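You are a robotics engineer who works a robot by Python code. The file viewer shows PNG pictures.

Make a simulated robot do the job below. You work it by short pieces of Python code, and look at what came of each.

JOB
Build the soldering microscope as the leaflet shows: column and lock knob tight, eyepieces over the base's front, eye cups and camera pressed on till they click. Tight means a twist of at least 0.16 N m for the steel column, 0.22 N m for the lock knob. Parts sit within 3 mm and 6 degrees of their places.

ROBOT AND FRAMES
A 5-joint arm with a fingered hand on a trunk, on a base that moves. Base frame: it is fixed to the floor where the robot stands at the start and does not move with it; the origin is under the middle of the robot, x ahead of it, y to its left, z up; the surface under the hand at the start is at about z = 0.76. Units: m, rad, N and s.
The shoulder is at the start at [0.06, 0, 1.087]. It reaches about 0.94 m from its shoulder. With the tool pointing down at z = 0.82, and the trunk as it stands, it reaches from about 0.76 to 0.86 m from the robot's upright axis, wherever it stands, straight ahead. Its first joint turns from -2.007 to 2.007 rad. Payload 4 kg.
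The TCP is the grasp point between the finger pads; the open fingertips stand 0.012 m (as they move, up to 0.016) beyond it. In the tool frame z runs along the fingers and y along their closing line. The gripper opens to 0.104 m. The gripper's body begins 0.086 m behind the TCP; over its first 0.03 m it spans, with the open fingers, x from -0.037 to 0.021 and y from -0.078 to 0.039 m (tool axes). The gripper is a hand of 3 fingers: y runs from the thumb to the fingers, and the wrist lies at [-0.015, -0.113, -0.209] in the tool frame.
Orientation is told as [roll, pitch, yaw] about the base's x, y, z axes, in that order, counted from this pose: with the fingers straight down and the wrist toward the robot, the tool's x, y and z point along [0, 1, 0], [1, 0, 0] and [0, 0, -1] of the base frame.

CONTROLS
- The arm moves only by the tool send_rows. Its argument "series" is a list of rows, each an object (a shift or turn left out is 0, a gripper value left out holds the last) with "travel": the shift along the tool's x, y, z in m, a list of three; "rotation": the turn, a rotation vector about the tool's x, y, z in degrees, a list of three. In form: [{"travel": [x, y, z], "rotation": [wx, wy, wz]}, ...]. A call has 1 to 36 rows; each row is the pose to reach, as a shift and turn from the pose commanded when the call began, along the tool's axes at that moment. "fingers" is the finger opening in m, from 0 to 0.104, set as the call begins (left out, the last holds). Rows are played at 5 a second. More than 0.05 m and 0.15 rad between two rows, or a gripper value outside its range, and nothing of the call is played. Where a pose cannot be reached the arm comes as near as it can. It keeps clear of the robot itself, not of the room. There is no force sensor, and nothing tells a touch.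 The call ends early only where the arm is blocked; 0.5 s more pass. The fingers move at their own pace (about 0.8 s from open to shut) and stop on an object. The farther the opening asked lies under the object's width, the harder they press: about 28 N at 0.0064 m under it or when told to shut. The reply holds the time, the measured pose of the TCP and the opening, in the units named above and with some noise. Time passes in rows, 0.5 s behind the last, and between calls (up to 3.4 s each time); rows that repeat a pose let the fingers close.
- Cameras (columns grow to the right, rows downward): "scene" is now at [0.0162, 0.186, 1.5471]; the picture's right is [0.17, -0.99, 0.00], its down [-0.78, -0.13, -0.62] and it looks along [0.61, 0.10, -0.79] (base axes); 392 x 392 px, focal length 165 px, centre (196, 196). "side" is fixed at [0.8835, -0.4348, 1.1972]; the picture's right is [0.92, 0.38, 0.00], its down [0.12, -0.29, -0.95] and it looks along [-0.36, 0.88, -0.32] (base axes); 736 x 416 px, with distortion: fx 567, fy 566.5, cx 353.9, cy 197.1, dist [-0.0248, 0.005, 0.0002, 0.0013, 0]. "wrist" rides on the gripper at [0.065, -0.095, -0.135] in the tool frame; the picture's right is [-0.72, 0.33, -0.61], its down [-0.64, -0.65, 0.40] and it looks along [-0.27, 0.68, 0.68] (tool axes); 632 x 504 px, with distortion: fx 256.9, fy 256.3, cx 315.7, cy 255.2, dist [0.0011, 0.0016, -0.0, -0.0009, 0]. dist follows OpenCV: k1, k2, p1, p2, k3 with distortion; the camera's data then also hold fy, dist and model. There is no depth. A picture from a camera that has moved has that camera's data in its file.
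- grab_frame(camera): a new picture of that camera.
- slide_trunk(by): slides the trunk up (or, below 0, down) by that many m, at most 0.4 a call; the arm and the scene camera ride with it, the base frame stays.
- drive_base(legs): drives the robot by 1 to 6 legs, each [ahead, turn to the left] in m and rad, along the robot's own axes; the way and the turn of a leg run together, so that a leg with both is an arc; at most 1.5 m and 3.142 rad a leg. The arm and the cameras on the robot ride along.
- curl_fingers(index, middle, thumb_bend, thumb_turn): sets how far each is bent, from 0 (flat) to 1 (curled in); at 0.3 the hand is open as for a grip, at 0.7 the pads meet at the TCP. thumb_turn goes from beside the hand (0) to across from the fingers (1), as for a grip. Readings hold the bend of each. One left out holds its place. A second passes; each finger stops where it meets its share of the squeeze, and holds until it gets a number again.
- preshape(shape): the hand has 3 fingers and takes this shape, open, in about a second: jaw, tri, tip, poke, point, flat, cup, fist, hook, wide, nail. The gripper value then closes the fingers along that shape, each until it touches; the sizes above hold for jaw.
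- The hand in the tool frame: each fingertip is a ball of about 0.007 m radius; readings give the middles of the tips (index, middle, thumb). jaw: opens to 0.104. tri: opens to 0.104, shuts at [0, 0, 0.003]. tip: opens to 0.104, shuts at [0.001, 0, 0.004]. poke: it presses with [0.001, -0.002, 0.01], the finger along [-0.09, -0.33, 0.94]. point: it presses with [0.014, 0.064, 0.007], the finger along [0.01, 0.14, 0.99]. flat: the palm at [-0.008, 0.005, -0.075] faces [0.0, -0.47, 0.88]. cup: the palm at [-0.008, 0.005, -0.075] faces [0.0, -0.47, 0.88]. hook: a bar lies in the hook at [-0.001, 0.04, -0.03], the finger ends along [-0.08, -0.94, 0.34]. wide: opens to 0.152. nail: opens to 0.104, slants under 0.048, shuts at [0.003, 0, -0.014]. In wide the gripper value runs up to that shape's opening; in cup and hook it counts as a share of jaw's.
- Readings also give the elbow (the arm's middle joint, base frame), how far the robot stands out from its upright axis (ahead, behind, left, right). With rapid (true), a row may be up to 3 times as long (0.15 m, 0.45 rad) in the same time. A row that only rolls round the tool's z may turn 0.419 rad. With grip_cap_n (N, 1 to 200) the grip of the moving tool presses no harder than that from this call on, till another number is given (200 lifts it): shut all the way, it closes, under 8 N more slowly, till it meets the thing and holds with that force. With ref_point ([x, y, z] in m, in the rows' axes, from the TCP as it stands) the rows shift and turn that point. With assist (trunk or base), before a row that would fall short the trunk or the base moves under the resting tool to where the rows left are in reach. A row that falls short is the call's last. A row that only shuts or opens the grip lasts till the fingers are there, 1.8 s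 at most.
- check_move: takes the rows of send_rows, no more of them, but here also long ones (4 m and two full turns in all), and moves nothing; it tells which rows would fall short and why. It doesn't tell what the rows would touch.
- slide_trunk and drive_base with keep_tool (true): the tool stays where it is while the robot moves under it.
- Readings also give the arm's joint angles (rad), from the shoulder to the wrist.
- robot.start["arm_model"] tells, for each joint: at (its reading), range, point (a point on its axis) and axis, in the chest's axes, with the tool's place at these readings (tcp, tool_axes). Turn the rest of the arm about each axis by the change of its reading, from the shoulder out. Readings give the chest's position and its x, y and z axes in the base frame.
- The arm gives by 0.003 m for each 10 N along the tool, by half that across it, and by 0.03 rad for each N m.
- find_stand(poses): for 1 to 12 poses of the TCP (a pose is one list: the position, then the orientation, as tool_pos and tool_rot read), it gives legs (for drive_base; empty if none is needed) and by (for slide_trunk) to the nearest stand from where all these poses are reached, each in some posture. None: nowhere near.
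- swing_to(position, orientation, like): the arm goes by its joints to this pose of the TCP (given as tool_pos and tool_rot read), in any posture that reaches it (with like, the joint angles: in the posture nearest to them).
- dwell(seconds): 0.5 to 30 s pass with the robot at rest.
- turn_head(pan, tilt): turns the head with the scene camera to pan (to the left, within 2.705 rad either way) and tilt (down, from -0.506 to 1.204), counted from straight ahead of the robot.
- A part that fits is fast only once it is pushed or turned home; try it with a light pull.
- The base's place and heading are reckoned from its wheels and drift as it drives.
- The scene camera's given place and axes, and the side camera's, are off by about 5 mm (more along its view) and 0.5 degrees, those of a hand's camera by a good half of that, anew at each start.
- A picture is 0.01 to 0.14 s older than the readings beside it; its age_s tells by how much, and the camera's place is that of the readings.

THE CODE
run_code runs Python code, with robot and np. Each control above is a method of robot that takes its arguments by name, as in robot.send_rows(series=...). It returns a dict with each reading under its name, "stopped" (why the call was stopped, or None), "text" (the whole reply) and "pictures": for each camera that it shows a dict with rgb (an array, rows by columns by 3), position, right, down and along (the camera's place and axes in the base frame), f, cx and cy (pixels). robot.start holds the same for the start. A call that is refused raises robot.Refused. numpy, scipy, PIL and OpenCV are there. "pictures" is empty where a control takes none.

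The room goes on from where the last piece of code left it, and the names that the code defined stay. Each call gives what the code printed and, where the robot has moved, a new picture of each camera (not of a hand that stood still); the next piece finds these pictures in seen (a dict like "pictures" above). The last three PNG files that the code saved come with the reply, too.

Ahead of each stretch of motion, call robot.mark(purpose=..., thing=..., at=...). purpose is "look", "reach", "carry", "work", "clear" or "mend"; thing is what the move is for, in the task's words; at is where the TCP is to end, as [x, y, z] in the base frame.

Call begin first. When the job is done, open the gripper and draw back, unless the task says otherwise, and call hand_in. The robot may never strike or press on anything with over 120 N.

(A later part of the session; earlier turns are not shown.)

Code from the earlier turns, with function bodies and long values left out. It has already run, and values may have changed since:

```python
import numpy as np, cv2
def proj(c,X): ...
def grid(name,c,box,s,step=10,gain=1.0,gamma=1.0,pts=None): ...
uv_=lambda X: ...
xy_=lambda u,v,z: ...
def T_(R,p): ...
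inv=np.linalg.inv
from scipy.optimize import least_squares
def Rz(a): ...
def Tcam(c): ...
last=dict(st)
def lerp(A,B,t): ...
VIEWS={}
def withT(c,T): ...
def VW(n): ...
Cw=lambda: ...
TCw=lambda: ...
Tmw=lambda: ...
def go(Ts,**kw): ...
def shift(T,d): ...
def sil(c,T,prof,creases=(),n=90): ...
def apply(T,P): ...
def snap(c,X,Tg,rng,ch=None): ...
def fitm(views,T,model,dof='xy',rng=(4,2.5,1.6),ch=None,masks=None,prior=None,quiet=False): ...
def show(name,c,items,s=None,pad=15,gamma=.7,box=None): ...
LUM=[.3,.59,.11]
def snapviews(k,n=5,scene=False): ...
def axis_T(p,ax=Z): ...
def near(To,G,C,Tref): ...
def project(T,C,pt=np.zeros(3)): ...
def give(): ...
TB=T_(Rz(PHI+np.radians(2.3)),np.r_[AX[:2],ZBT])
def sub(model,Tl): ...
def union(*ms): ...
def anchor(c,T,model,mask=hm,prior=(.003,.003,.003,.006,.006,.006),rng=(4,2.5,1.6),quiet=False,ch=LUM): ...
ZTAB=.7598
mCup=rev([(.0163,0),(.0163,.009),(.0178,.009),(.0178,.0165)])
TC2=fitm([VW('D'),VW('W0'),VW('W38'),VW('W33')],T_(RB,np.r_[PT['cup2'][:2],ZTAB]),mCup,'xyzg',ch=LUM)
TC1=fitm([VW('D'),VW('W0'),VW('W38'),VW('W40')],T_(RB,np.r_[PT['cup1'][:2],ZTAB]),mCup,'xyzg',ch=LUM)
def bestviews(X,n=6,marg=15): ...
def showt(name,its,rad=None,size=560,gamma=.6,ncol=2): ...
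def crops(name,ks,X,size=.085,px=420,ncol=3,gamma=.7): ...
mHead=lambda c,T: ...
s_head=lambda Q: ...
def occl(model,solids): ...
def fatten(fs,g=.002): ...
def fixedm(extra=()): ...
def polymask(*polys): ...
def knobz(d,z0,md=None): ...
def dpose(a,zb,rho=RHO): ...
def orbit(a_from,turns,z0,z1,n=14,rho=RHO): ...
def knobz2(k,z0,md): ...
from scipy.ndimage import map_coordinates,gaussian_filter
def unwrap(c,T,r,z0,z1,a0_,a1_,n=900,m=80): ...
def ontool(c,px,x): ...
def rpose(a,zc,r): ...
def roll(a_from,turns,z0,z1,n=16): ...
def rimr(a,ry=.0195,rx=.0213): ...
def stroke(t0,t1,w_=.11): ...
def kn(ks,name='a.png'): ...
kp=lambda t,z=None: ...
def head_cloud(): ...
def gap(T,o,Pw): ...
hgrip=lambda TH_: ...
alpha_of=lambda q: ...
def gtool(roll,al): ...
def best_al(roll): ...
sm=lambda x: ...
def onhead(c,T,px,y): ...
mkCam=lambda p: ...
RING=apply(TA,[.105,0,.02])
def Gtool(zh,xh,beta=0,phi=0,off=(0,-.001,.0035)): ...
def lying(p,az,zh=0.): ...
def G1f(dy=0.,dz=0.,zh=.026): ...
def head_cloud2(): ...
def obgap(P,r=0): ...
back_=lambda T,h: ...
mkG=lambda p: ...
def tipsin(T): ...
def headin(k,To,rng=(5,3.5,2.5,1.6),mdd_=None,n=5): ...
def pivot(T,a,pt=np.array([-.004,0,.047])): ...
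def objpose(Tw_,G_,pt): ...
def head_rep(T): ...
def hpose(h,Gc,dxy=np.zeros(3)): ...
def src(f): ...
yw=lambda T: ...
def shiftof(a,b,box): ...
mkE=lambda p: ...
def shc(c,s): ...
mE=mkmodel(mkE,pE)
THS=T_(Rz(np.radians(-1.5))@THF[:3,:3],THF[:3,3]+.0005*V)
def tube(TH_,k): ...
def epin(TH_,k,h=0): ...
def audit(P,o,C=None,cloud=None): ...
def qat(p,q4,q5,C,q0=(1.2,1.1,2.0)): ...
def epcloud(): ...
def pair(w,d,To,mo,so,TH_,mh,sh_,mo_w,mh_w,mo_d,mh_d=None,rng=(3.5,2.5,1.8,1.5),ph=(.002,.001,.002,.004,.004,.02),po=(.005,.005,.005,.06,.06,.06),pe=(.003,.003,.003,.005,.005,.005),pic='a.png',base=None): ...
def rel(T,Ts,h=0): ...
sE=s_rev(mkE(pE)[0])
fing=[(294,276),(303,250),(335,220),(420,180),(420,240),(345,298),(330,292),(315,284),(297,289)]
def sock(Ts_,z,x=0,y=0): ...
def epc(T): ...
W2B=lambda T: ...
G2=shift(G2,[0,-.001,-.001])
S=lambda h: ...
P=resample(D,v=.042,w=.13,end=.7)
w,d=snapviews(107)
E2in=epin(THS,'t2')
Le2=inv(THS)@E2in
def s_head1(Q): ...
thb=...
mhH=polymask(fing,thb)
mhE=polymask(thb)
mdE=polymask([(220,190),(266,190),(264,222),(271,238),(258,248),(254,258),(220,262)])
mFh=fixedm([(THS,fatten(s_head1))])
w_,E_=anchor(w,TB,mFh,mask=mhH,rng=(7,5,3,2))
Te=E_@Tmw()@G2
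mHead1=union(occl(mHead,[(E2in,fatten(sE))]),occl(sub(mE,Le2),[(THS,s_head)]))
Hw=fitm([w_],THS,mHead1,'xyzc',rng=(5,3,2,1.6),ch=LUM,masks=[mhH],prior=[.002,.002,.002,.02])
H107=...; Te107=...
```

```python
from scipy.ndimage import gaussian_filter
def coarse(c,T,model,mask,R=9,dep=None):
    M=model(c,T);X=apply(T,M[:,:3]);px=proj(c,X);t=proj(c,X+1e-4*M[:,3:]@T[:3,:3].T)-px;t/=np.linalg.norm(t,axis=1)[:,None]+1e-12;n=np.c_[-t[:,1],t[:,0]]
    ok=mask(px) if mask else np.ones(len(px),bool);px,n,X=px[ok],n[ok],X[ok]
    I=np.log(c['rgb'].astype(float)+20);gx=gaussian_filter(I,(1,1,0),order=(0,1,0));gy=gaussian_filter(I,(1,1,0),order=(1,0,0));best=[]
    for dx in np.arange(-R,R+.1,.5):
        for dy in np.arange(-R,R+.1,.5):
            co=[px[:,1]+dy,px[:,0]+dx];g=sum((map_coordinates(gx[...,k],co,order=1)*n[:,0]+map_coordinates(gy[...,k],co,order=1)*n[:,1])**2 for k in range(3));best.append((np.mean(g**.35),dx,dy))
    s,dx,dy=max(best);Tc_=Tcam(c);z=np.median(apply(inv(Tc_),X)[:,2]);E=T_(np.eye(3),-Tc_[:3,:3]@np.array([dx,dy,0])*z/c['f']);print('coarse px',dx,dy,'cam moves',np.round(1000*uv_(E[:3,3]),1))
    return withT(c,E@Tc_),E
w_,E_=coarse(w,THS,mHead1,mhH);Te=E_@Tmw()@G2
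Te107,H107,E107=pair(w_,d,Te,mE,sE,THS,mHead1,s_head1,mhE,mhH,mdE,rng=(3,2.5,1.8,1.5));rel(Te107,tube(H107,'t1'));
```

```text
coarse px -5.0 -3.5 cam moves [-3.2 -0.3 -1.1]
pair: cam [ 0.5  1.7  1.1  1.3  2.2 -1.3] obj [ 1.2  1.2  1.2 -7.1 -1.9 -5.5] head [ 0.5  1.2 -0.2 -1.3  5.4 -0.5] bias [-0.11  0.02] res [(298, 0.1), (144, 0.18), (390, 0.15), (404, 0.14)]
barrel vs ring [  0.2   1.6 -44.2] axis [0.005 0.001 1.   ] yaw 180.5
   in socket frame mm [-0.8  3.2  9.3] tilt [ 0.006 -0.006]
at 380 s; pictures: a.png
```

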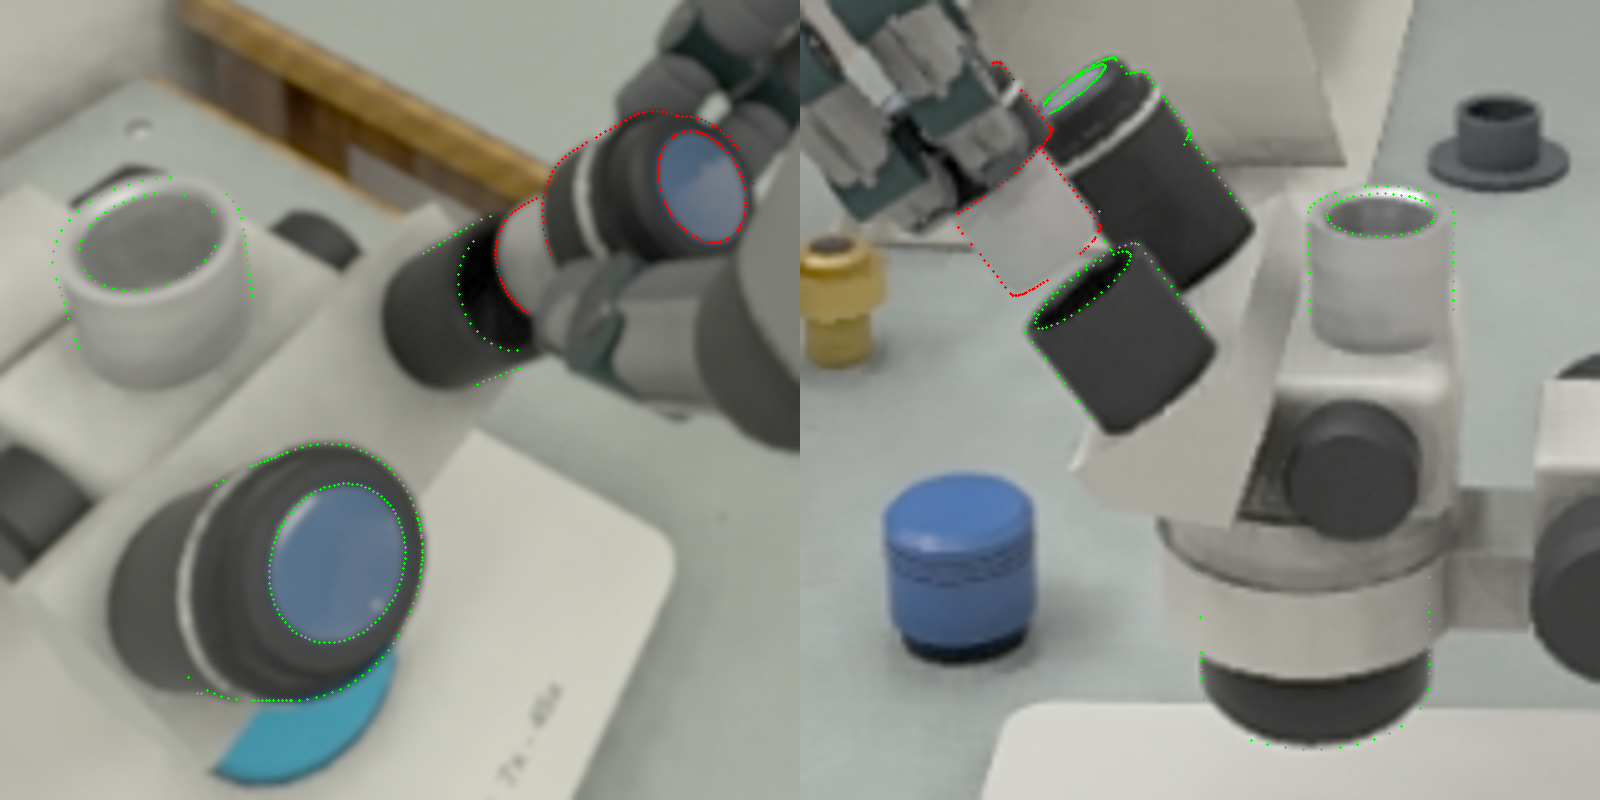

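```python
C=Cw();T0_=TCw()
def Geff(Tobj,keep=.4,typ=(-.001,-.0005,.0003)):
    Tm=Tmw();b=Tm[:3,3]-TCw()[:3,3];bn=keep*b+(1-keep)*xy_(*typ)
    return inv(TCw())@shift(Tobj,bn-b)
Gc=Geff(Te107);Ts_=tube(H107,'t1')
Tn=near(sock(Ts_,.003),Gc,C,T0_);print(np.round(1000*uv_(Tn[:3,3]-T0_[:3,3]),1))
go([project(lerp(T0_,Tn,t),C) for t in (.5,.85,1)])
w,d=snapviews(108)
mdE=polymask([(220,190),(269,190),(267,226),(274,243),(261,253),(257,263),(220,266)])
def measure(w,d,G,mo,so,mh,sh_,mo_w,mh_w,mo_d,mh_d=None,**kw):
    w_,E_=coarse(w,THS,mh,mh_w);return pair(w_,d,E_@Tmw()@G,mo,so,THS,mh,sh_,mo_w,mh_w,mo_d,mh_d,rng=(3,2.5,1.8,1.5),**kw)
Te108,H108,E108=measure(w,d,G2,mE,sE,mHead1,s_head1,mhE,mhH,mdE);rel(Te108,tube(H108,'t1'));
```

```text
[ 4.5  1.7 -4.6]
t 380.5 stopped None | meas uvz [ 0.5639 -0.1949  0.9788] rpy [ 33.5 -10.1 -82.2] open 0.0257 bend [0.61, 0.61, 0.61, 1.0] q [ 1.634  0.826  2.241 -0.911  0.707] chest [0.1047, 0.1906, 1.2706]
   cmd uvz [ 0.5644 -0.194   0.9773] rpy [ 33.2  -9.8 -82.1] | cmd-want mm 0.1 mrad 0.2 | meas-cmd uvz mm [-0.5 -0.9  1.5] rot mrad [-4.7 -6.   0.2]
   world uvz [ 0.572  -0.1694  0.9788] rpy [ 33.5 -10.1 -79.8]
coarse px -4.5 -0.5 cam moves [-2.3 -1.   0.2]
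pair: cam [ 1.2  1.3 -0.5  0.8  3.4 -0.6] obj [ 1.5  0.7 -0.4 -6.9  2.2 -5.2] head [ 0.5  1.4 -0.3  0.6  4.  -0.9] bias [-0.11  0.02] res [(282, 0.1), (159, 0.19), (385, 0.15), (364, 0.14)]
barrel vs ring [  0.4   1.9 -44.3] axis [ 0.004 -0.001  1.   ] yaw 180.4
   in socket frame mm [-1.   0.9  2.8] tilt [ 0.001 -0.007]
at 381 s; pictures: scene, wrist, side, a.png
```

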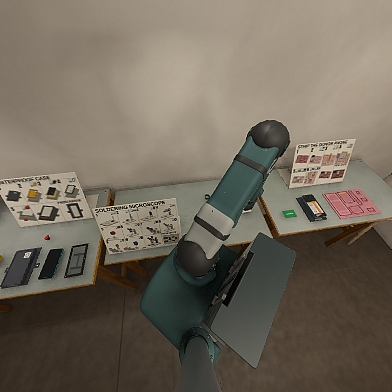

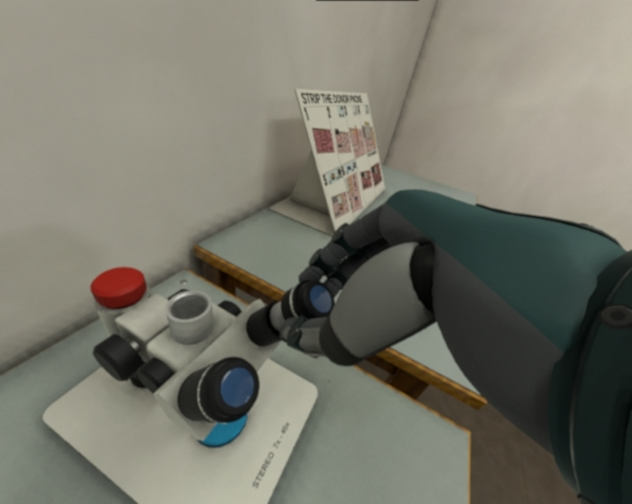

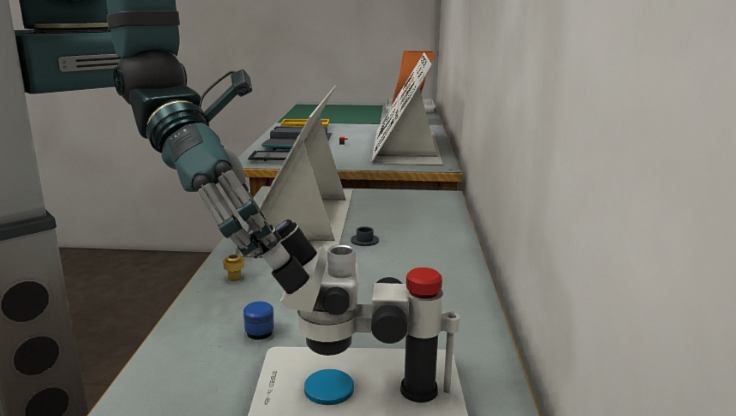

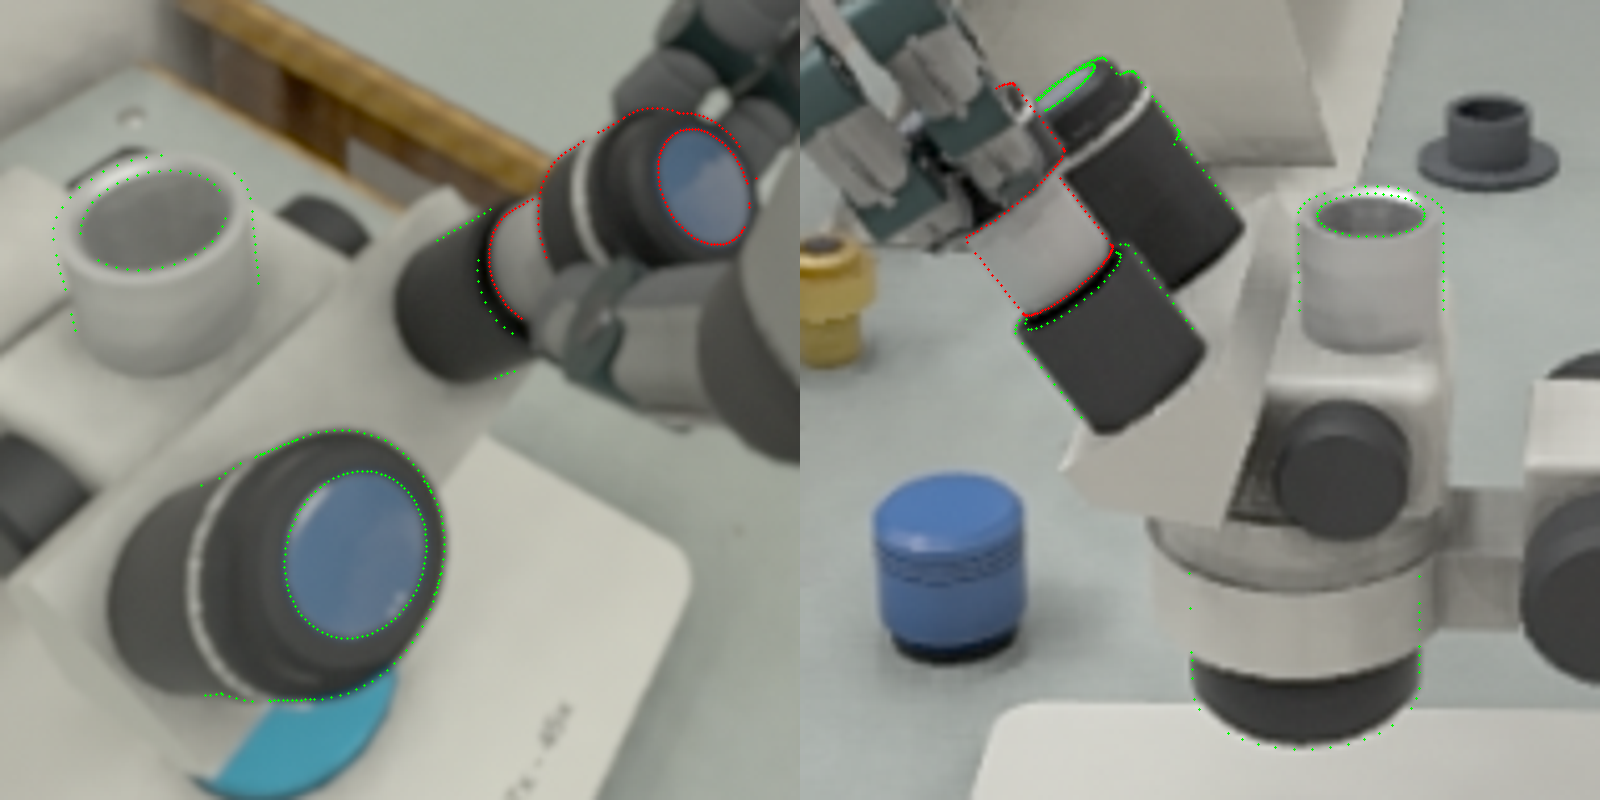

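```python
T0_=TCw();Gc=Geff(Te108,keep=.6);Ts_=tube(H108,'t1')
P=[near(sock(Ts_,z,0,.0001),Gc,C,T0_) for z in (.002,0,-.002,-.0045)];go(P);give()
w,d=snapviews(109)
mdE=polymask([(220,190),(273,190),(271,232),(278,249),(265,259),(261,269),(220,272)])
Te109,H109,E109=measure(w,d,G2,mE,sE,mHead1,s_head1,mhE,mhH,mdE);rel(Te109,tube(H109,'t1'));
```

```text
t 381.7 stopped None | meas uvz [ 0.5657 -0.1966  0.9708] rpy [ 33.2  -9.4 -82. ] open 0.0264 bend [0.61, 0.61, 0.61, 1.0] q [ 1.63   0.845  2.224 -0.901  0.71 ] chest [0.1049, 0.1905, 1.2706]
   cmd uvz [ 0.5681 -0.1936  0.9713] rpy [ 33.2  -9.5 -81.9] | cmd-want mm 0.1 mrad 0.3 | meas-cmd uvz mm [-2.4 -3.1 -0.5] rot mrad [ 2.1 -0.6 -2.1]
   world uvz [ 0.5739 -0.171   0.9708] rpy [ 33.2  -9.4 -79.7]
   give: joints mrad [ 3. -1. -1.  4.  1.] rot [ 2.1 -0.6 -2.1] tips [[0.0063, 0.0206, 0.0023], [-0.0104, 0.0193, 0.003], [0.0003, -0.0195, 0.0033]]
coarse px -0.5 -1.5 cam moves [-0.5  0.2 -0.6]
pair: cam [0.5 1.4 1.2 0.1 3.2 0.2] obj [  1.3   1.2   1.9  -6.6 -25.7  -5.3] head [ 0.4  0.9 -0.2  1.4  2.9 -3.3] bias [-0.09  0.19] res [(250, 0.11), (114, 0.14), (381, 0.18), (378, 0.17)]
barrel vs ring [  0.3   1.4 -44.2] axis [ 0.003 -0.001  1.   ] yaw 180.3
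   in socket frame mm [-0.4  0.2 -4.7] tilt [0.021 0.005]
at 382 s; pictures: scene, wrist, side, a.png
```

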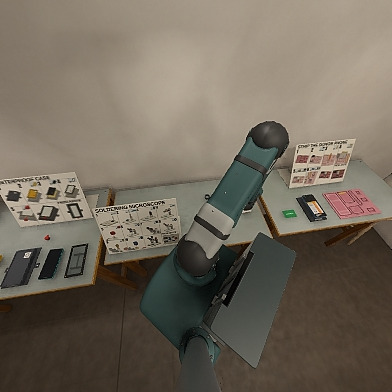

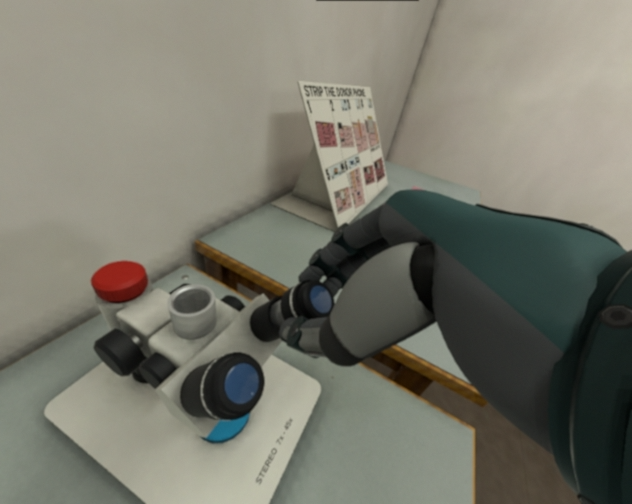

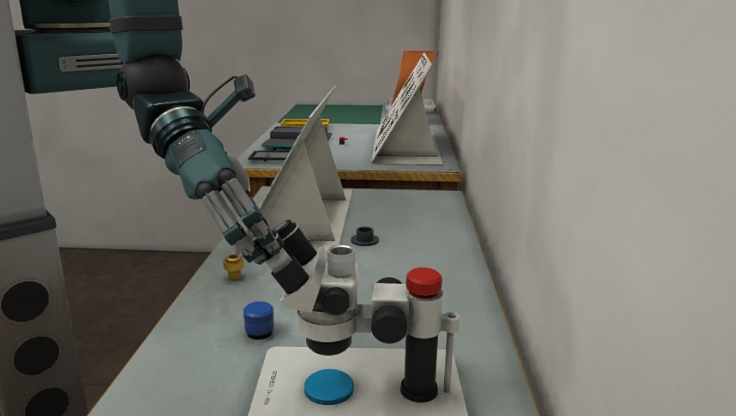

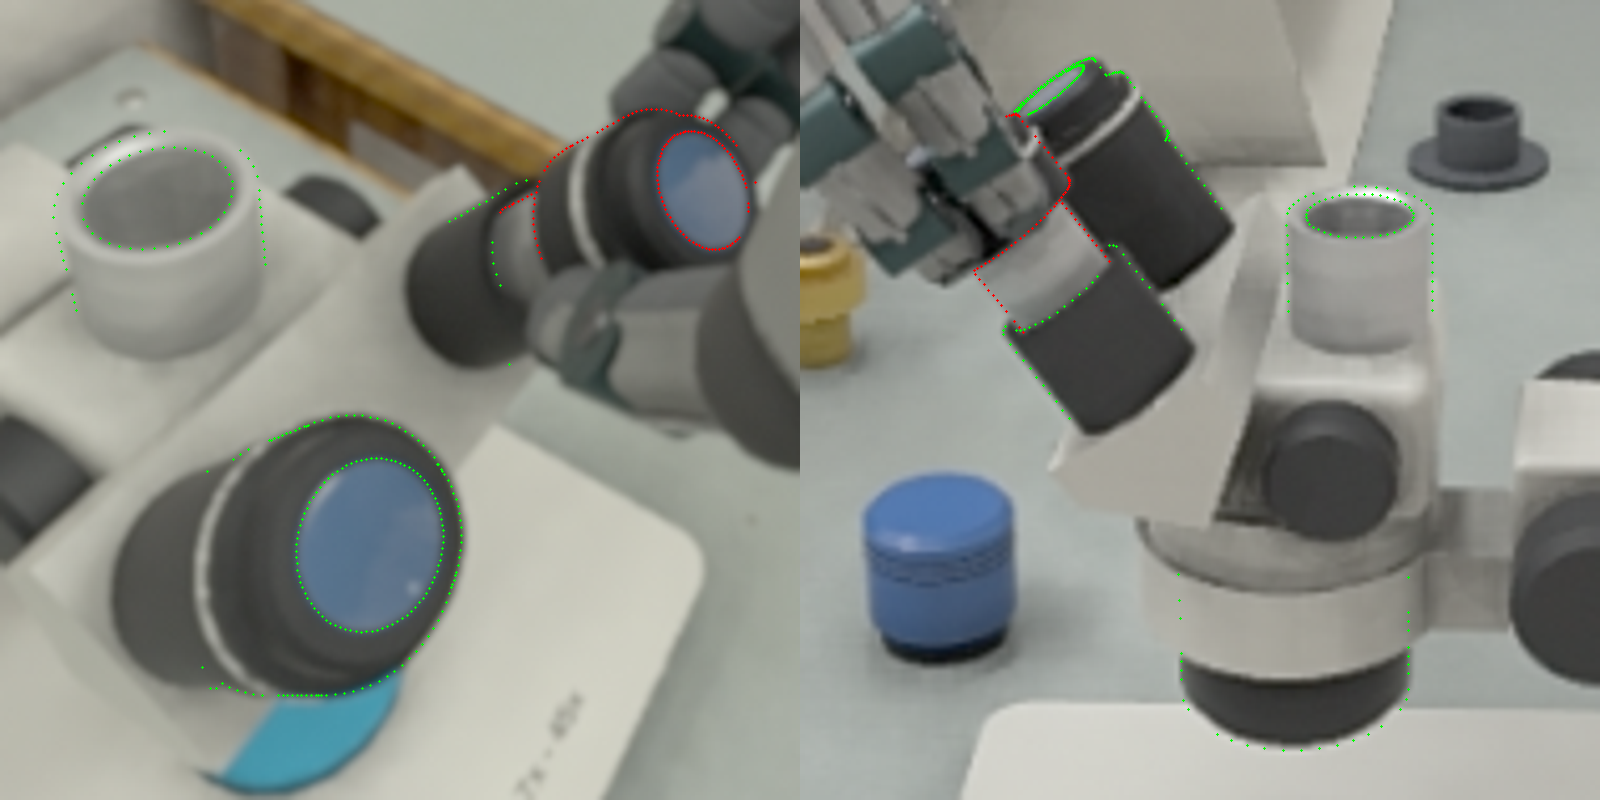

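```python
T0_=TCw()
def rotH(a): R=Rz(np.radians(a));return T_(R,RING-R@RING)
P=[near(rotH(a)@sock(Ts_,z,0,.0001),Gc,C,T0_) for z,a in ((-.008,.2),(-.013,.9),(-.018,1.8),(-.0215,2.2),(-.0235,2.2))]
robot.mark(purpose='work',thing='eyepiece',at=W2B(P[-1]))
go(P);give();w,d=snapviews(110)
a=VW('D107')['rgb'].astype(float);b=d['rgb'].astype(float)
print('t2',shiftof(a,b,(290,222,322,256)),'port',shiftof(a,b,(322,240,360,280)),'zoom',shiftof(a,b,(316,282,352,318)),'block',shiftof(a,b,(364,272,410,348)))
mdH=polymask([(220,190),(283,190),(281,246),(293,262),(280,275),(270,283),(220,286)])
Hd=fitm([d],THS,mHead1,'c',ch=LUM,masks=[mdH]);head_rep(Hd)
grid('b.png',d,(240,200,340,310),9,10,gamma=.5)
```

```text
t 382.9 stopped None | meas uvz [ 0.5772 -0.1969  0.9576] rpy [ 33.2  -8.1 -81.7] open 0.027 bend [0.61, 0.62, 0.6, 1.0] q [ 1.616  0.887  2.171 -0.873  0.726] chest [0.1036, 0.1908, 1.2718]
   cmd uvz [ 0.5797 -0.1959  0.9557] rpy [ 33.4  -8.1 -81.8] | cmd-want mm 0.2 mrad 0.6 | meas-cmd uvz mm [-2.5 -1.1  1.9] rot mrad [-1.1  3.6  0.8]
   world uvz [ 0.5855 -0.1709  0.9576] rpy [ 33.2  -8.1 -79.4]
   give: joints mrad [ 2. -5.  3.  4. -3.] rot [-1.1  3.6  0.8] tips [[0.0059, 0.019, 0.0026], [-0.0104, 0.0193, 0.003], [0.0009, -0.0201, 0.0032]]
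t2 (array([-0.33,  0.31], dtype=float32), 0.989) port (array([-0.18,  0.15], dtype=float32), 0.978) zoom (array([0.07, 0.31], dtype=float32), 0.992) block (array([-0.05,  0.14], dtype=float32), 0.998)
fit c moved [-8.9] bias [-0.] med res 0.36 n [255] -> uvz [ 0.6329 -0.1408  0.8366] axis [0. 0. 1.]
barrel vs ring [ -0.    0.5 -44. ] axis [0. 0. 1.] yaw 180.0
at 383 s; pictures: scene, wrist, side, b.png
```

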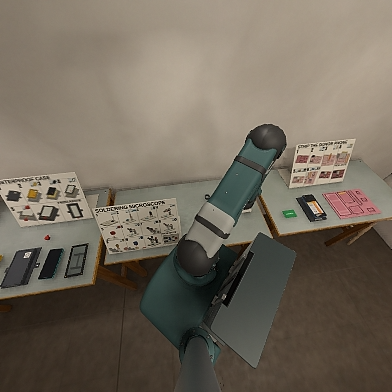

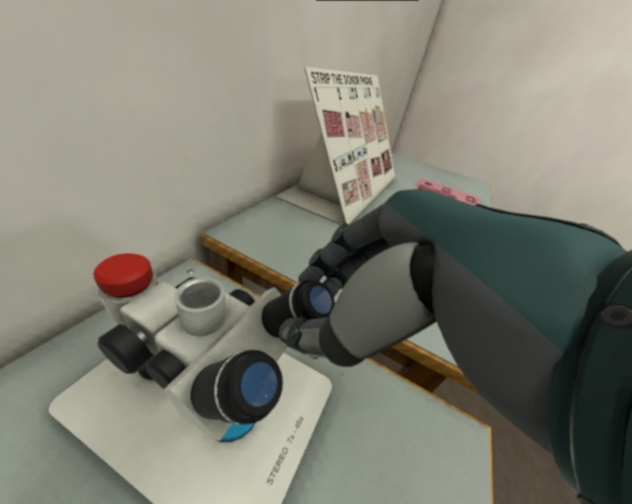

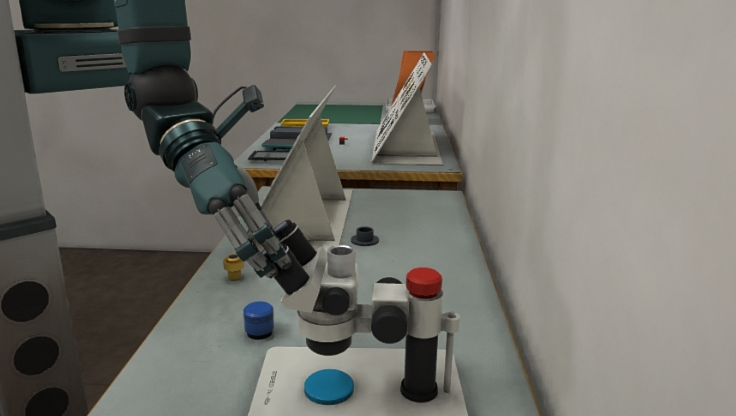

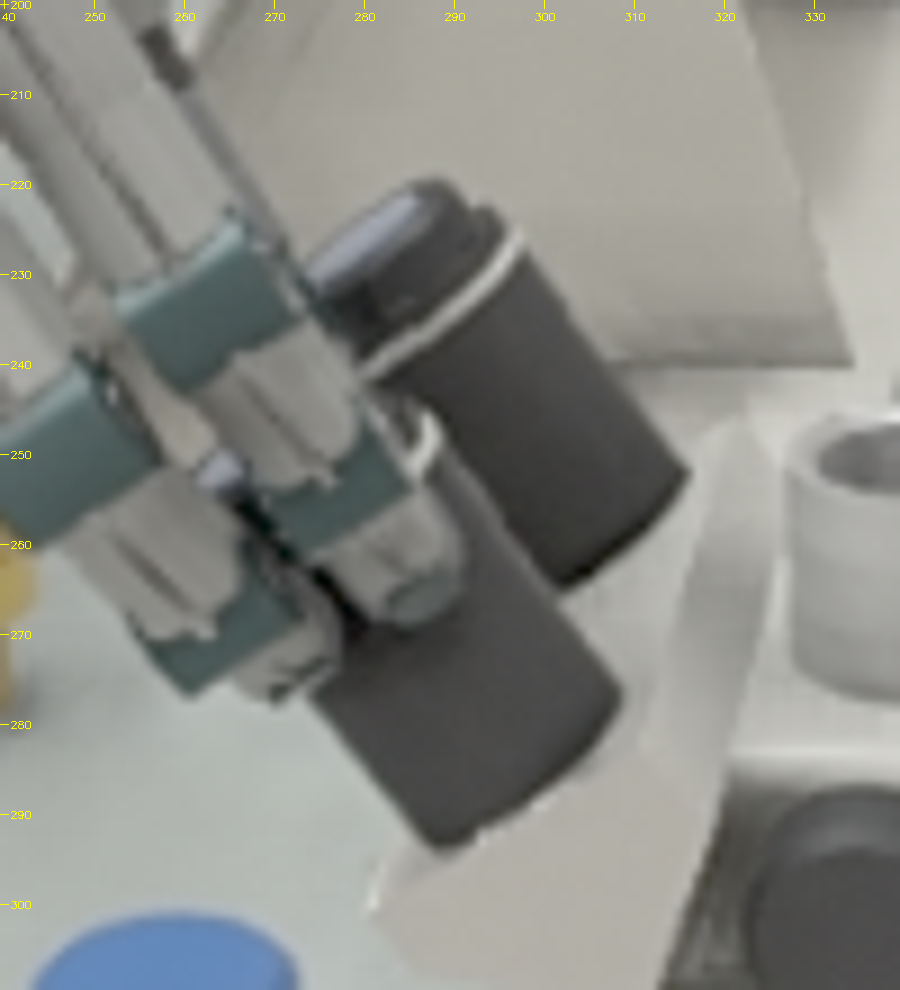

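```python
T0_=TCw();HELD=None
Pout=[near(rotH(2.0)@sock(Ts_,z,0,.0001),Gc,C,T0_) for z in (-.0228,-.020,-.010,.005)]
robot.mark(purpose='clear',thing='eyepiece',at=W2B(Pout[-1]))
go(Pout,fingers=.044);w,d=snapviews(111)
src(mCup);print(np.round(uv_(TC1[:3,3]),4),np.round(uv_(TC2[:3,3]),4))
for nm,T in(('a.png',TC1),('b.png',TC2)):
    X=T[:3,3]+[0,0,.008];b=bestviews(X);ks=[r[1] for r in b[:11]]+['D1' if 'D1' in VIEWS else 'D94'];print([(r[1],r[0]) for r in b[:11]]);crops(nm,ks,X,size=.03,px=300,ncol=4,gamma=.5)
```

```text
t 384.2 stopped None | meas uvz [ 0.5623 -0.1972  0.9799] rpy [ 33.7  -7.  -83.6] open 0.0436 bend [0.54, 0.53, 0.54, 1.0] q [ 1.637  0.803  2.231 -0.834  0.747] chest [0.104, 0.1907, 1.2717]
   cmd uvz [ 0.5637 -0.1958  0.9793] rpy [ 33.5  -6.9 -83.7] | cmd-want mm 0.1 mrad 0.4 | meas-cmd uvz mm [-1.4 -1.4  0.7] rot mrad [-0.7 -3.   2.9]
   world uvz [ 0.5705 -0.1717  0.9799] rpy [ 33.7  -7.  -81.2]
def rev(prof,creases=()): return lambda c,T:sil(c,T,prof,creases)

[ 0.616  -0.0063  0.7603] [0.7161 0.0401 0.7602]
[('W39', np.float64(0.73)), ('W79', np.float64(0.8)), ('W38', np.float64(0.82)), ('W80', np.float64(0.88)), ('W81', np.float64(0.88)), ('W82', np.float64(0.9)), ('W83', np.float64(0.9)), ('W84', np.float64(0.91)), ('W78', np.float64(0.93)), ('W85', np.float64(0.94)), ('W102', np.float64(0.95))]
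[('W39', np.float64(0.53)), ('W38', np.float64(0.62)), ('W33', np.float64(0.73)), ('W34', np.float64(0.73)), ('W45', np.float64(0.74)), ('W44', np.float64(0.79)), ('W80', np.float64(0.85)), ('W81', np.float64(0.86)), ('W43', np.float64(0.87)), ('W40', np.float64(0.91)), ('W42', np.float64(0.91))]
at 384 s; pictures: scene, wrist, side, a.png, b.png
```

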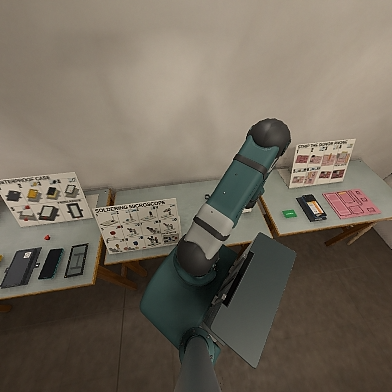

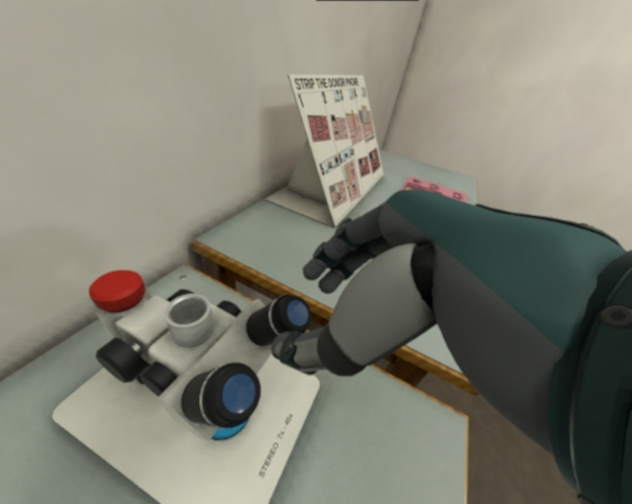

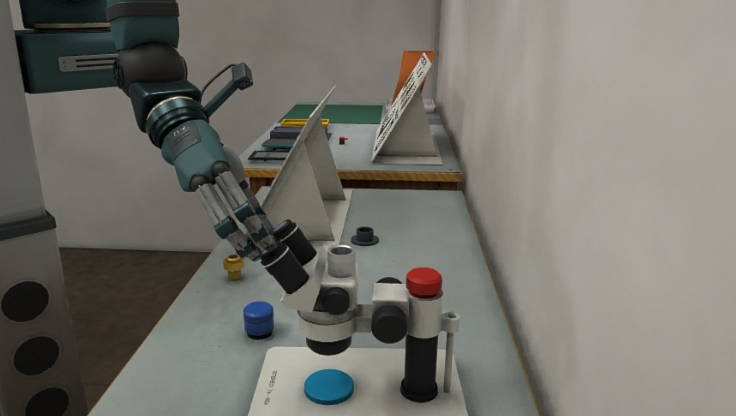

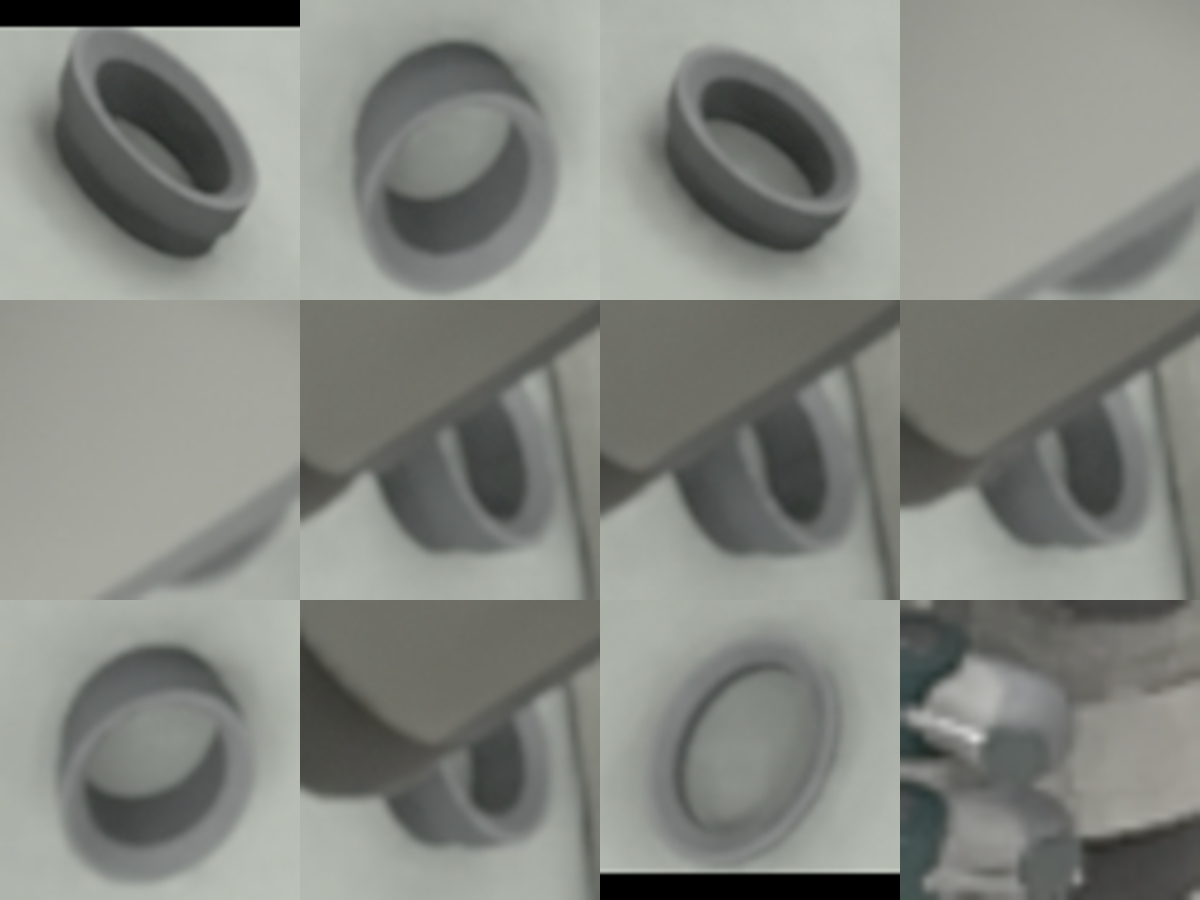

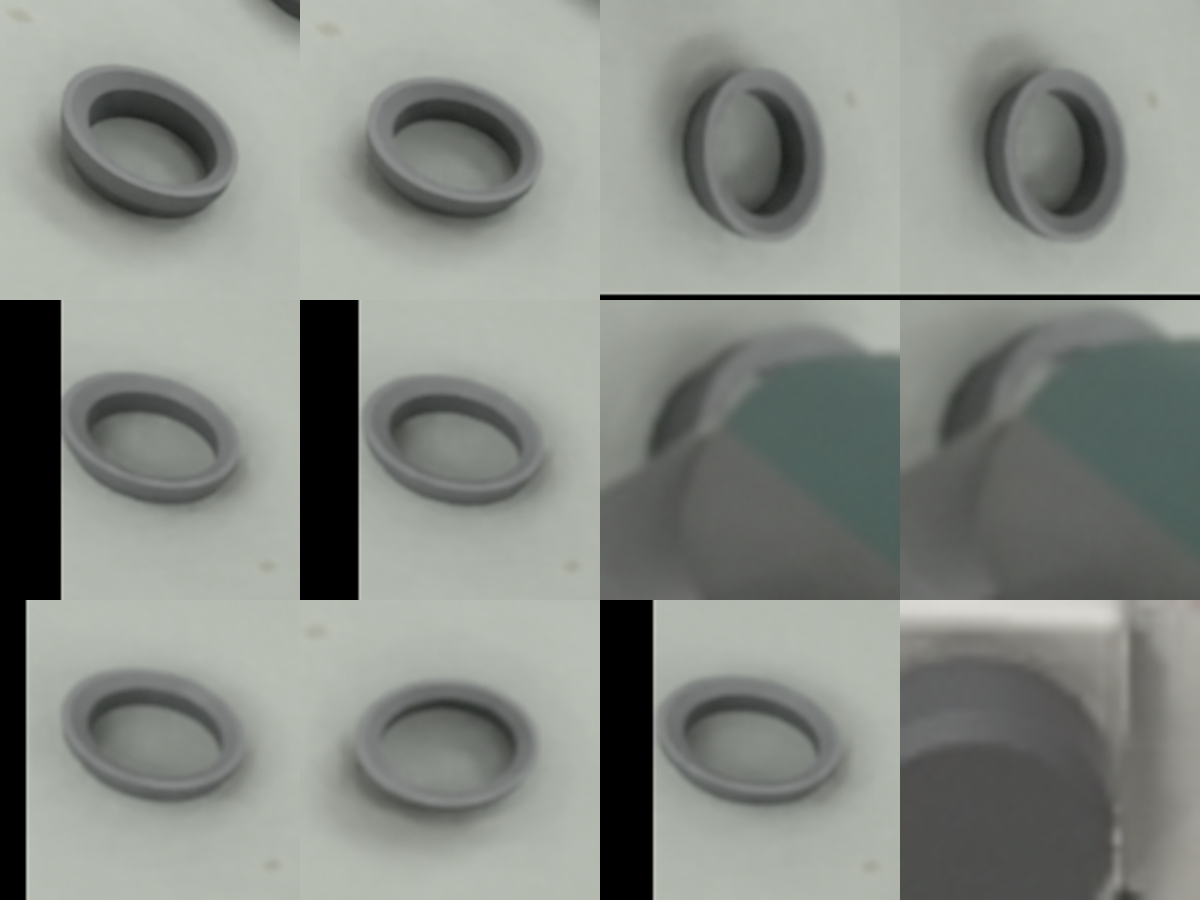

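```python
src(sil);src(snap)
Xl=xy_(.487,.45,.89);print([(r[1],r[0],r[2]) for r in bestviews(Xl,marg=40)[:8]])
```

```text
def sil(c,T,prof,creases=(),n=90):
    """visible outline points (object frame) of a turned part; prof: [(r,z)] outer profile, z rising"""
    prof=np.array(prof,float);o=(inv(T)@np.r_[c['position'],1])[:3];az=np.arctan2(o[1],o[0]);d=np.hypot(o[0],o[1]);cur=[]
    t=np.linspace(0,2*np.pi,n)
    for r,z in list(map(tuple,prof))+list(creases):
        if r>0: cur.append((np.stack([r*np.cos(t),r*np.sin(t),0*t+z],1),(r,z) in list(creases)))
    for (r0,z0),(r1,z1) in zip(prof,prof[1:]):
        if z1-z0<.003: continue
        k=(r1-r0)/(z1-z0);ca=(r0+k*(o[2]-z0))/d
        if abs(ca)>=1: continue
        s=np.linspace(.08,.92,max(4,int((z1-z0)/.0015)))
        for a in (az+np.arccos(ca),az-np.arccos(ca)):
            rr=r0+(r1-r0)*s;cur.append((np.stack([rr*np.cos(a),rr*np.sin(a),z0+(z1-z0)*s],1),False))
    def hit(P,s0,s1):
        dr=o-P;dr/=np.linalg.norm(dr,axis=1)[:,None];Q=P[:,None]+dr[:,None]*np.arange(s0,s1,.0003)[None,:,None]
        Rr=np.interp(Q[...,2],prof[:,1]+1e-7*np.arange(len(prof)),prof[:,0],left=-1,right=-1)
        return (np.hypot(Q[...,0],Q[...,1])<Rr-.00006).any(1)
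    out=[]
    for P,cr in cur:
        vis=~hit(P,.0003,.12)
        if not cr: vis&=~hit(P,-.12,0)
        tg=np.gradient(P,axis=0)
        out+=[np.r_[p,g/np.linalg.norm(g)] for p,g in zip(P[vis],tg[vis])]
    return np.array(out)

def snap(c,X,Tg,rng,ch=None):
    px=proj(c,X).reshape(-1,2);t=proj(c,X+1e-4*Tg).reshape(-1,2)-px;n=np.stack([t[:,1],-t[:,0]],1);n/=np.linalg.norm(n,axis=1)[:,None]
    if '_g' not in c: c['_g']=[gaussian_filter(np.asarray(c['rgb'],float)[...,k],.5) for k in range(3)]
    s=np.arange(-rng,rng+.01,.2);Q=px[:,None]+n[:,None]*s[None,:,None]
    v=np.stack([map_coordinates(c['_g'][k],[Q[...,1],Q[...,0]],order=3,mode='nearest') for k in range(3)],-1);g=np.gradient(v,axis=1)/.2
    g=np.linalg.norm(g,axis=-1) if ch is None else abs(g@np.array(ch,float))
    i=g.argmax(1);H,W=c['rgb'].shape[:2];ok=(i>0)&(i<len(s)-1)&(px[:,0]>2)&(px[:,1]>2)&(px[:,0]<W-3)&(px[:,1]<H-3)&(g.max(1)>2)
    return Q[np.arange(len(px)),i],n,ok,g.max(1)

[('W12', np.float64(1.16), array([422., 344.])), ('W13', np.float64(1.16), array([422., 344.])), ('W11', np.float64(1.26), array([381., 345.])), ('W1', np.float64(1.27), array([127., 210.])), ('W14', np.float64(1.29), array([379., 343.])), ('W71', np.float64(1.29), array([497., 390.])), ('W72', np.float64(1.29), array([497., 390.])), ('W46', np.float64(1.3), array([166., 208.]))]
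at 384 s; pictures: none, as the robot has not moved
```

```python
def cupsolid(p,e=.0002):
    rb,hb,rt,h,rti,ri,hi=p
    def f(Q):
        r=np.hypot(Q[...,0],Q[...,1]);z=Q[...,2]
        return (z>e)&(z<h-e)&(r<np.interp(z,[0,hb,h],[rb,rb,rt])-e)&(r>np.interp(z,[0,hi,h],[ri,ri,rti])+e)
    return f
def cuprz(p):
    rb,hb,rt,h,rti,ri,hi=p;return np.array([(rb,0),(rb,hb),(rt,h),(rti,h),(ri,hi),(ri,0)])
def cupsel(c,T,p,n=72):
    o=apply(inv(T),np.array(c['position']));az=np.arctan2(o[1],o[0]);dd=np.hypot(o[0],o[1]);RZ=cuprz(p);L=[];A=np.linspace(0,2*np.pi,n,endpoint=False)
    for i in (0,2,3,4,5): L+=[(i,i,0.,a,0) for a in A]
    for i in (0,1):
        (r0,z0),(r1,z1)=RZ[i],RZ[i+1];ca=(r0+(r1-r0)/(z1-z0)*(o[2]-z0))/dd
        if abs(ca)<1: L+=[(i,i+1,t,az+s*np.arccos(ca),1) for t in np.linspace(.1,.9,6) for s in(1,-1)]
    L=np.array(L);M=cuppts(L,p);dr=o-M[:,:3];dr/=np.linalg.norm(dr,axis=1)[:,None];so=cupsolid(p);s=np.arange(.0004,.06,.0004)[None,:,None]
    hid=so(M[:,None,:3]+dr[:,None]*s).any(1);behind=so(M[:,None,:3]-dr[:,None]*s).any(1)
    keep=~hid&(~behind|(L[:,0]==4)|((L[:,0]==3)&(np.cos(L[:,3]-az)>.3)))
    return L[keep]
def cuppts(L,p):
    RZ=cuprz(p);i,j=L[:,0].astype(int),L[:,1].astype(int);rz=RZ[i]*(1-L[:,2:3])+RZ[j]*L[:,2:3];a=L[:,3];P=np.c_[rz[:,0]*np.cos(a),rz[:,0]*np.sin(a),rz[:,1]]
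    dz=RZ[j]-RZ[i];Tg=np.where(L[:,4:5]==0,np.c_[-np.sin(a),np.cos(a),0*a],np.c_[dz[:,0]*np.cos(a),dz[:,0]*np.sin(a),dz[:,1]]);return np.c_[P,Tg/np.linalg.norm(Tg,axis=1)[:,None]]
def fitcup(items,p0,rng=(3,2,1.5,1.3,1.3)):
    x=np.r_[p0,np.zeros(3*len(items))];x0=x.copy()
    for rg in rng:
        dat=[]
        for j,(c,T) in enumerate(items):
            Tj=shift(T,x[7+3*j:10+3*j]);L=cupsel(c,Tj,x[:7]);M=cuppts(L,x[:7]);E,nn,ok,g=snap(c,apply(Tj,M[:,:3]),M[:,3:]@T[:3,:3].T,rg,LUM);dat.append((L[ok],E[ok],nn[ok],np.sqrt(np.minimum(g/np.median(g[ok]),1))[ok]))
        def f(x): return np.concatenate([g*((proj(c,apply(shift(T,x[7+3*j:10+3*j]),cuppts(L,x[:7])[:,:3]))-E)*nn).sum(1) for j,((c,T),(L,E,nn,g)) in enumerate(zip(items,dat))]+[(x[:7]-x0[:7])/.003,x[7:]/np.tile([.002,.002,.0004],len(items))])
        s=least_squares(f,x,loss='soft_l1',f_scale=.3,x_scale=1e-3);x=s.x
    print(np.round(1000*x[:7],2),'res %.2f'%np.median(abs(s.fun)),np.round(1000*np.array([uv_(v) for v in x[7:].reshape(-1,3)]),1).tolist());return x[:7],[shift(T,v) for (c,T),v in zip(items,x[7:].reshape(-1,3))]
TC1z,TC2z=[axis_T(np.r_[T[:2,3],ZTAB]) for T in(TC1,TC2)]
items=[(VW(k),TC1z) for k in('W39','W79','W38','W78')]+[(VW(k),TC2z) for k in('W39','W38','W33','W45')]
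pC,Tl=fitcup(items,[.0155,.008,.018,.016,.0165,.013,.008])
mCp=lambda c,T:cuppts(cupsel(c,T,pC),pC);sC=cupsolid(pC)
showt('a.png',[(c,[(T,mCp)]) for (c,_),T in zip(items,Tl)],size=380,ncol=4,gamma=.5)
grid('b.png',VW('W12'),(300,230,600,470),4,50,gamma=.7)
```

```text
[17.13 -4.25 18.52 16.85 18.51 14.11  0.14] res 0.12 [[-0.9, -0.0, 0.8], [0.5, -1.3, -0.8], [-1.3, 1.2, -0.3], [0.2, -0.9, -0.3], [-0.2, 0.1, 1.4], [-0.8, 1.2, 0.3], [0.4, -0.1, 0.1], [3.2, 2.2, 0.0]]
at 384 s; pictures: a.png, b.png
```

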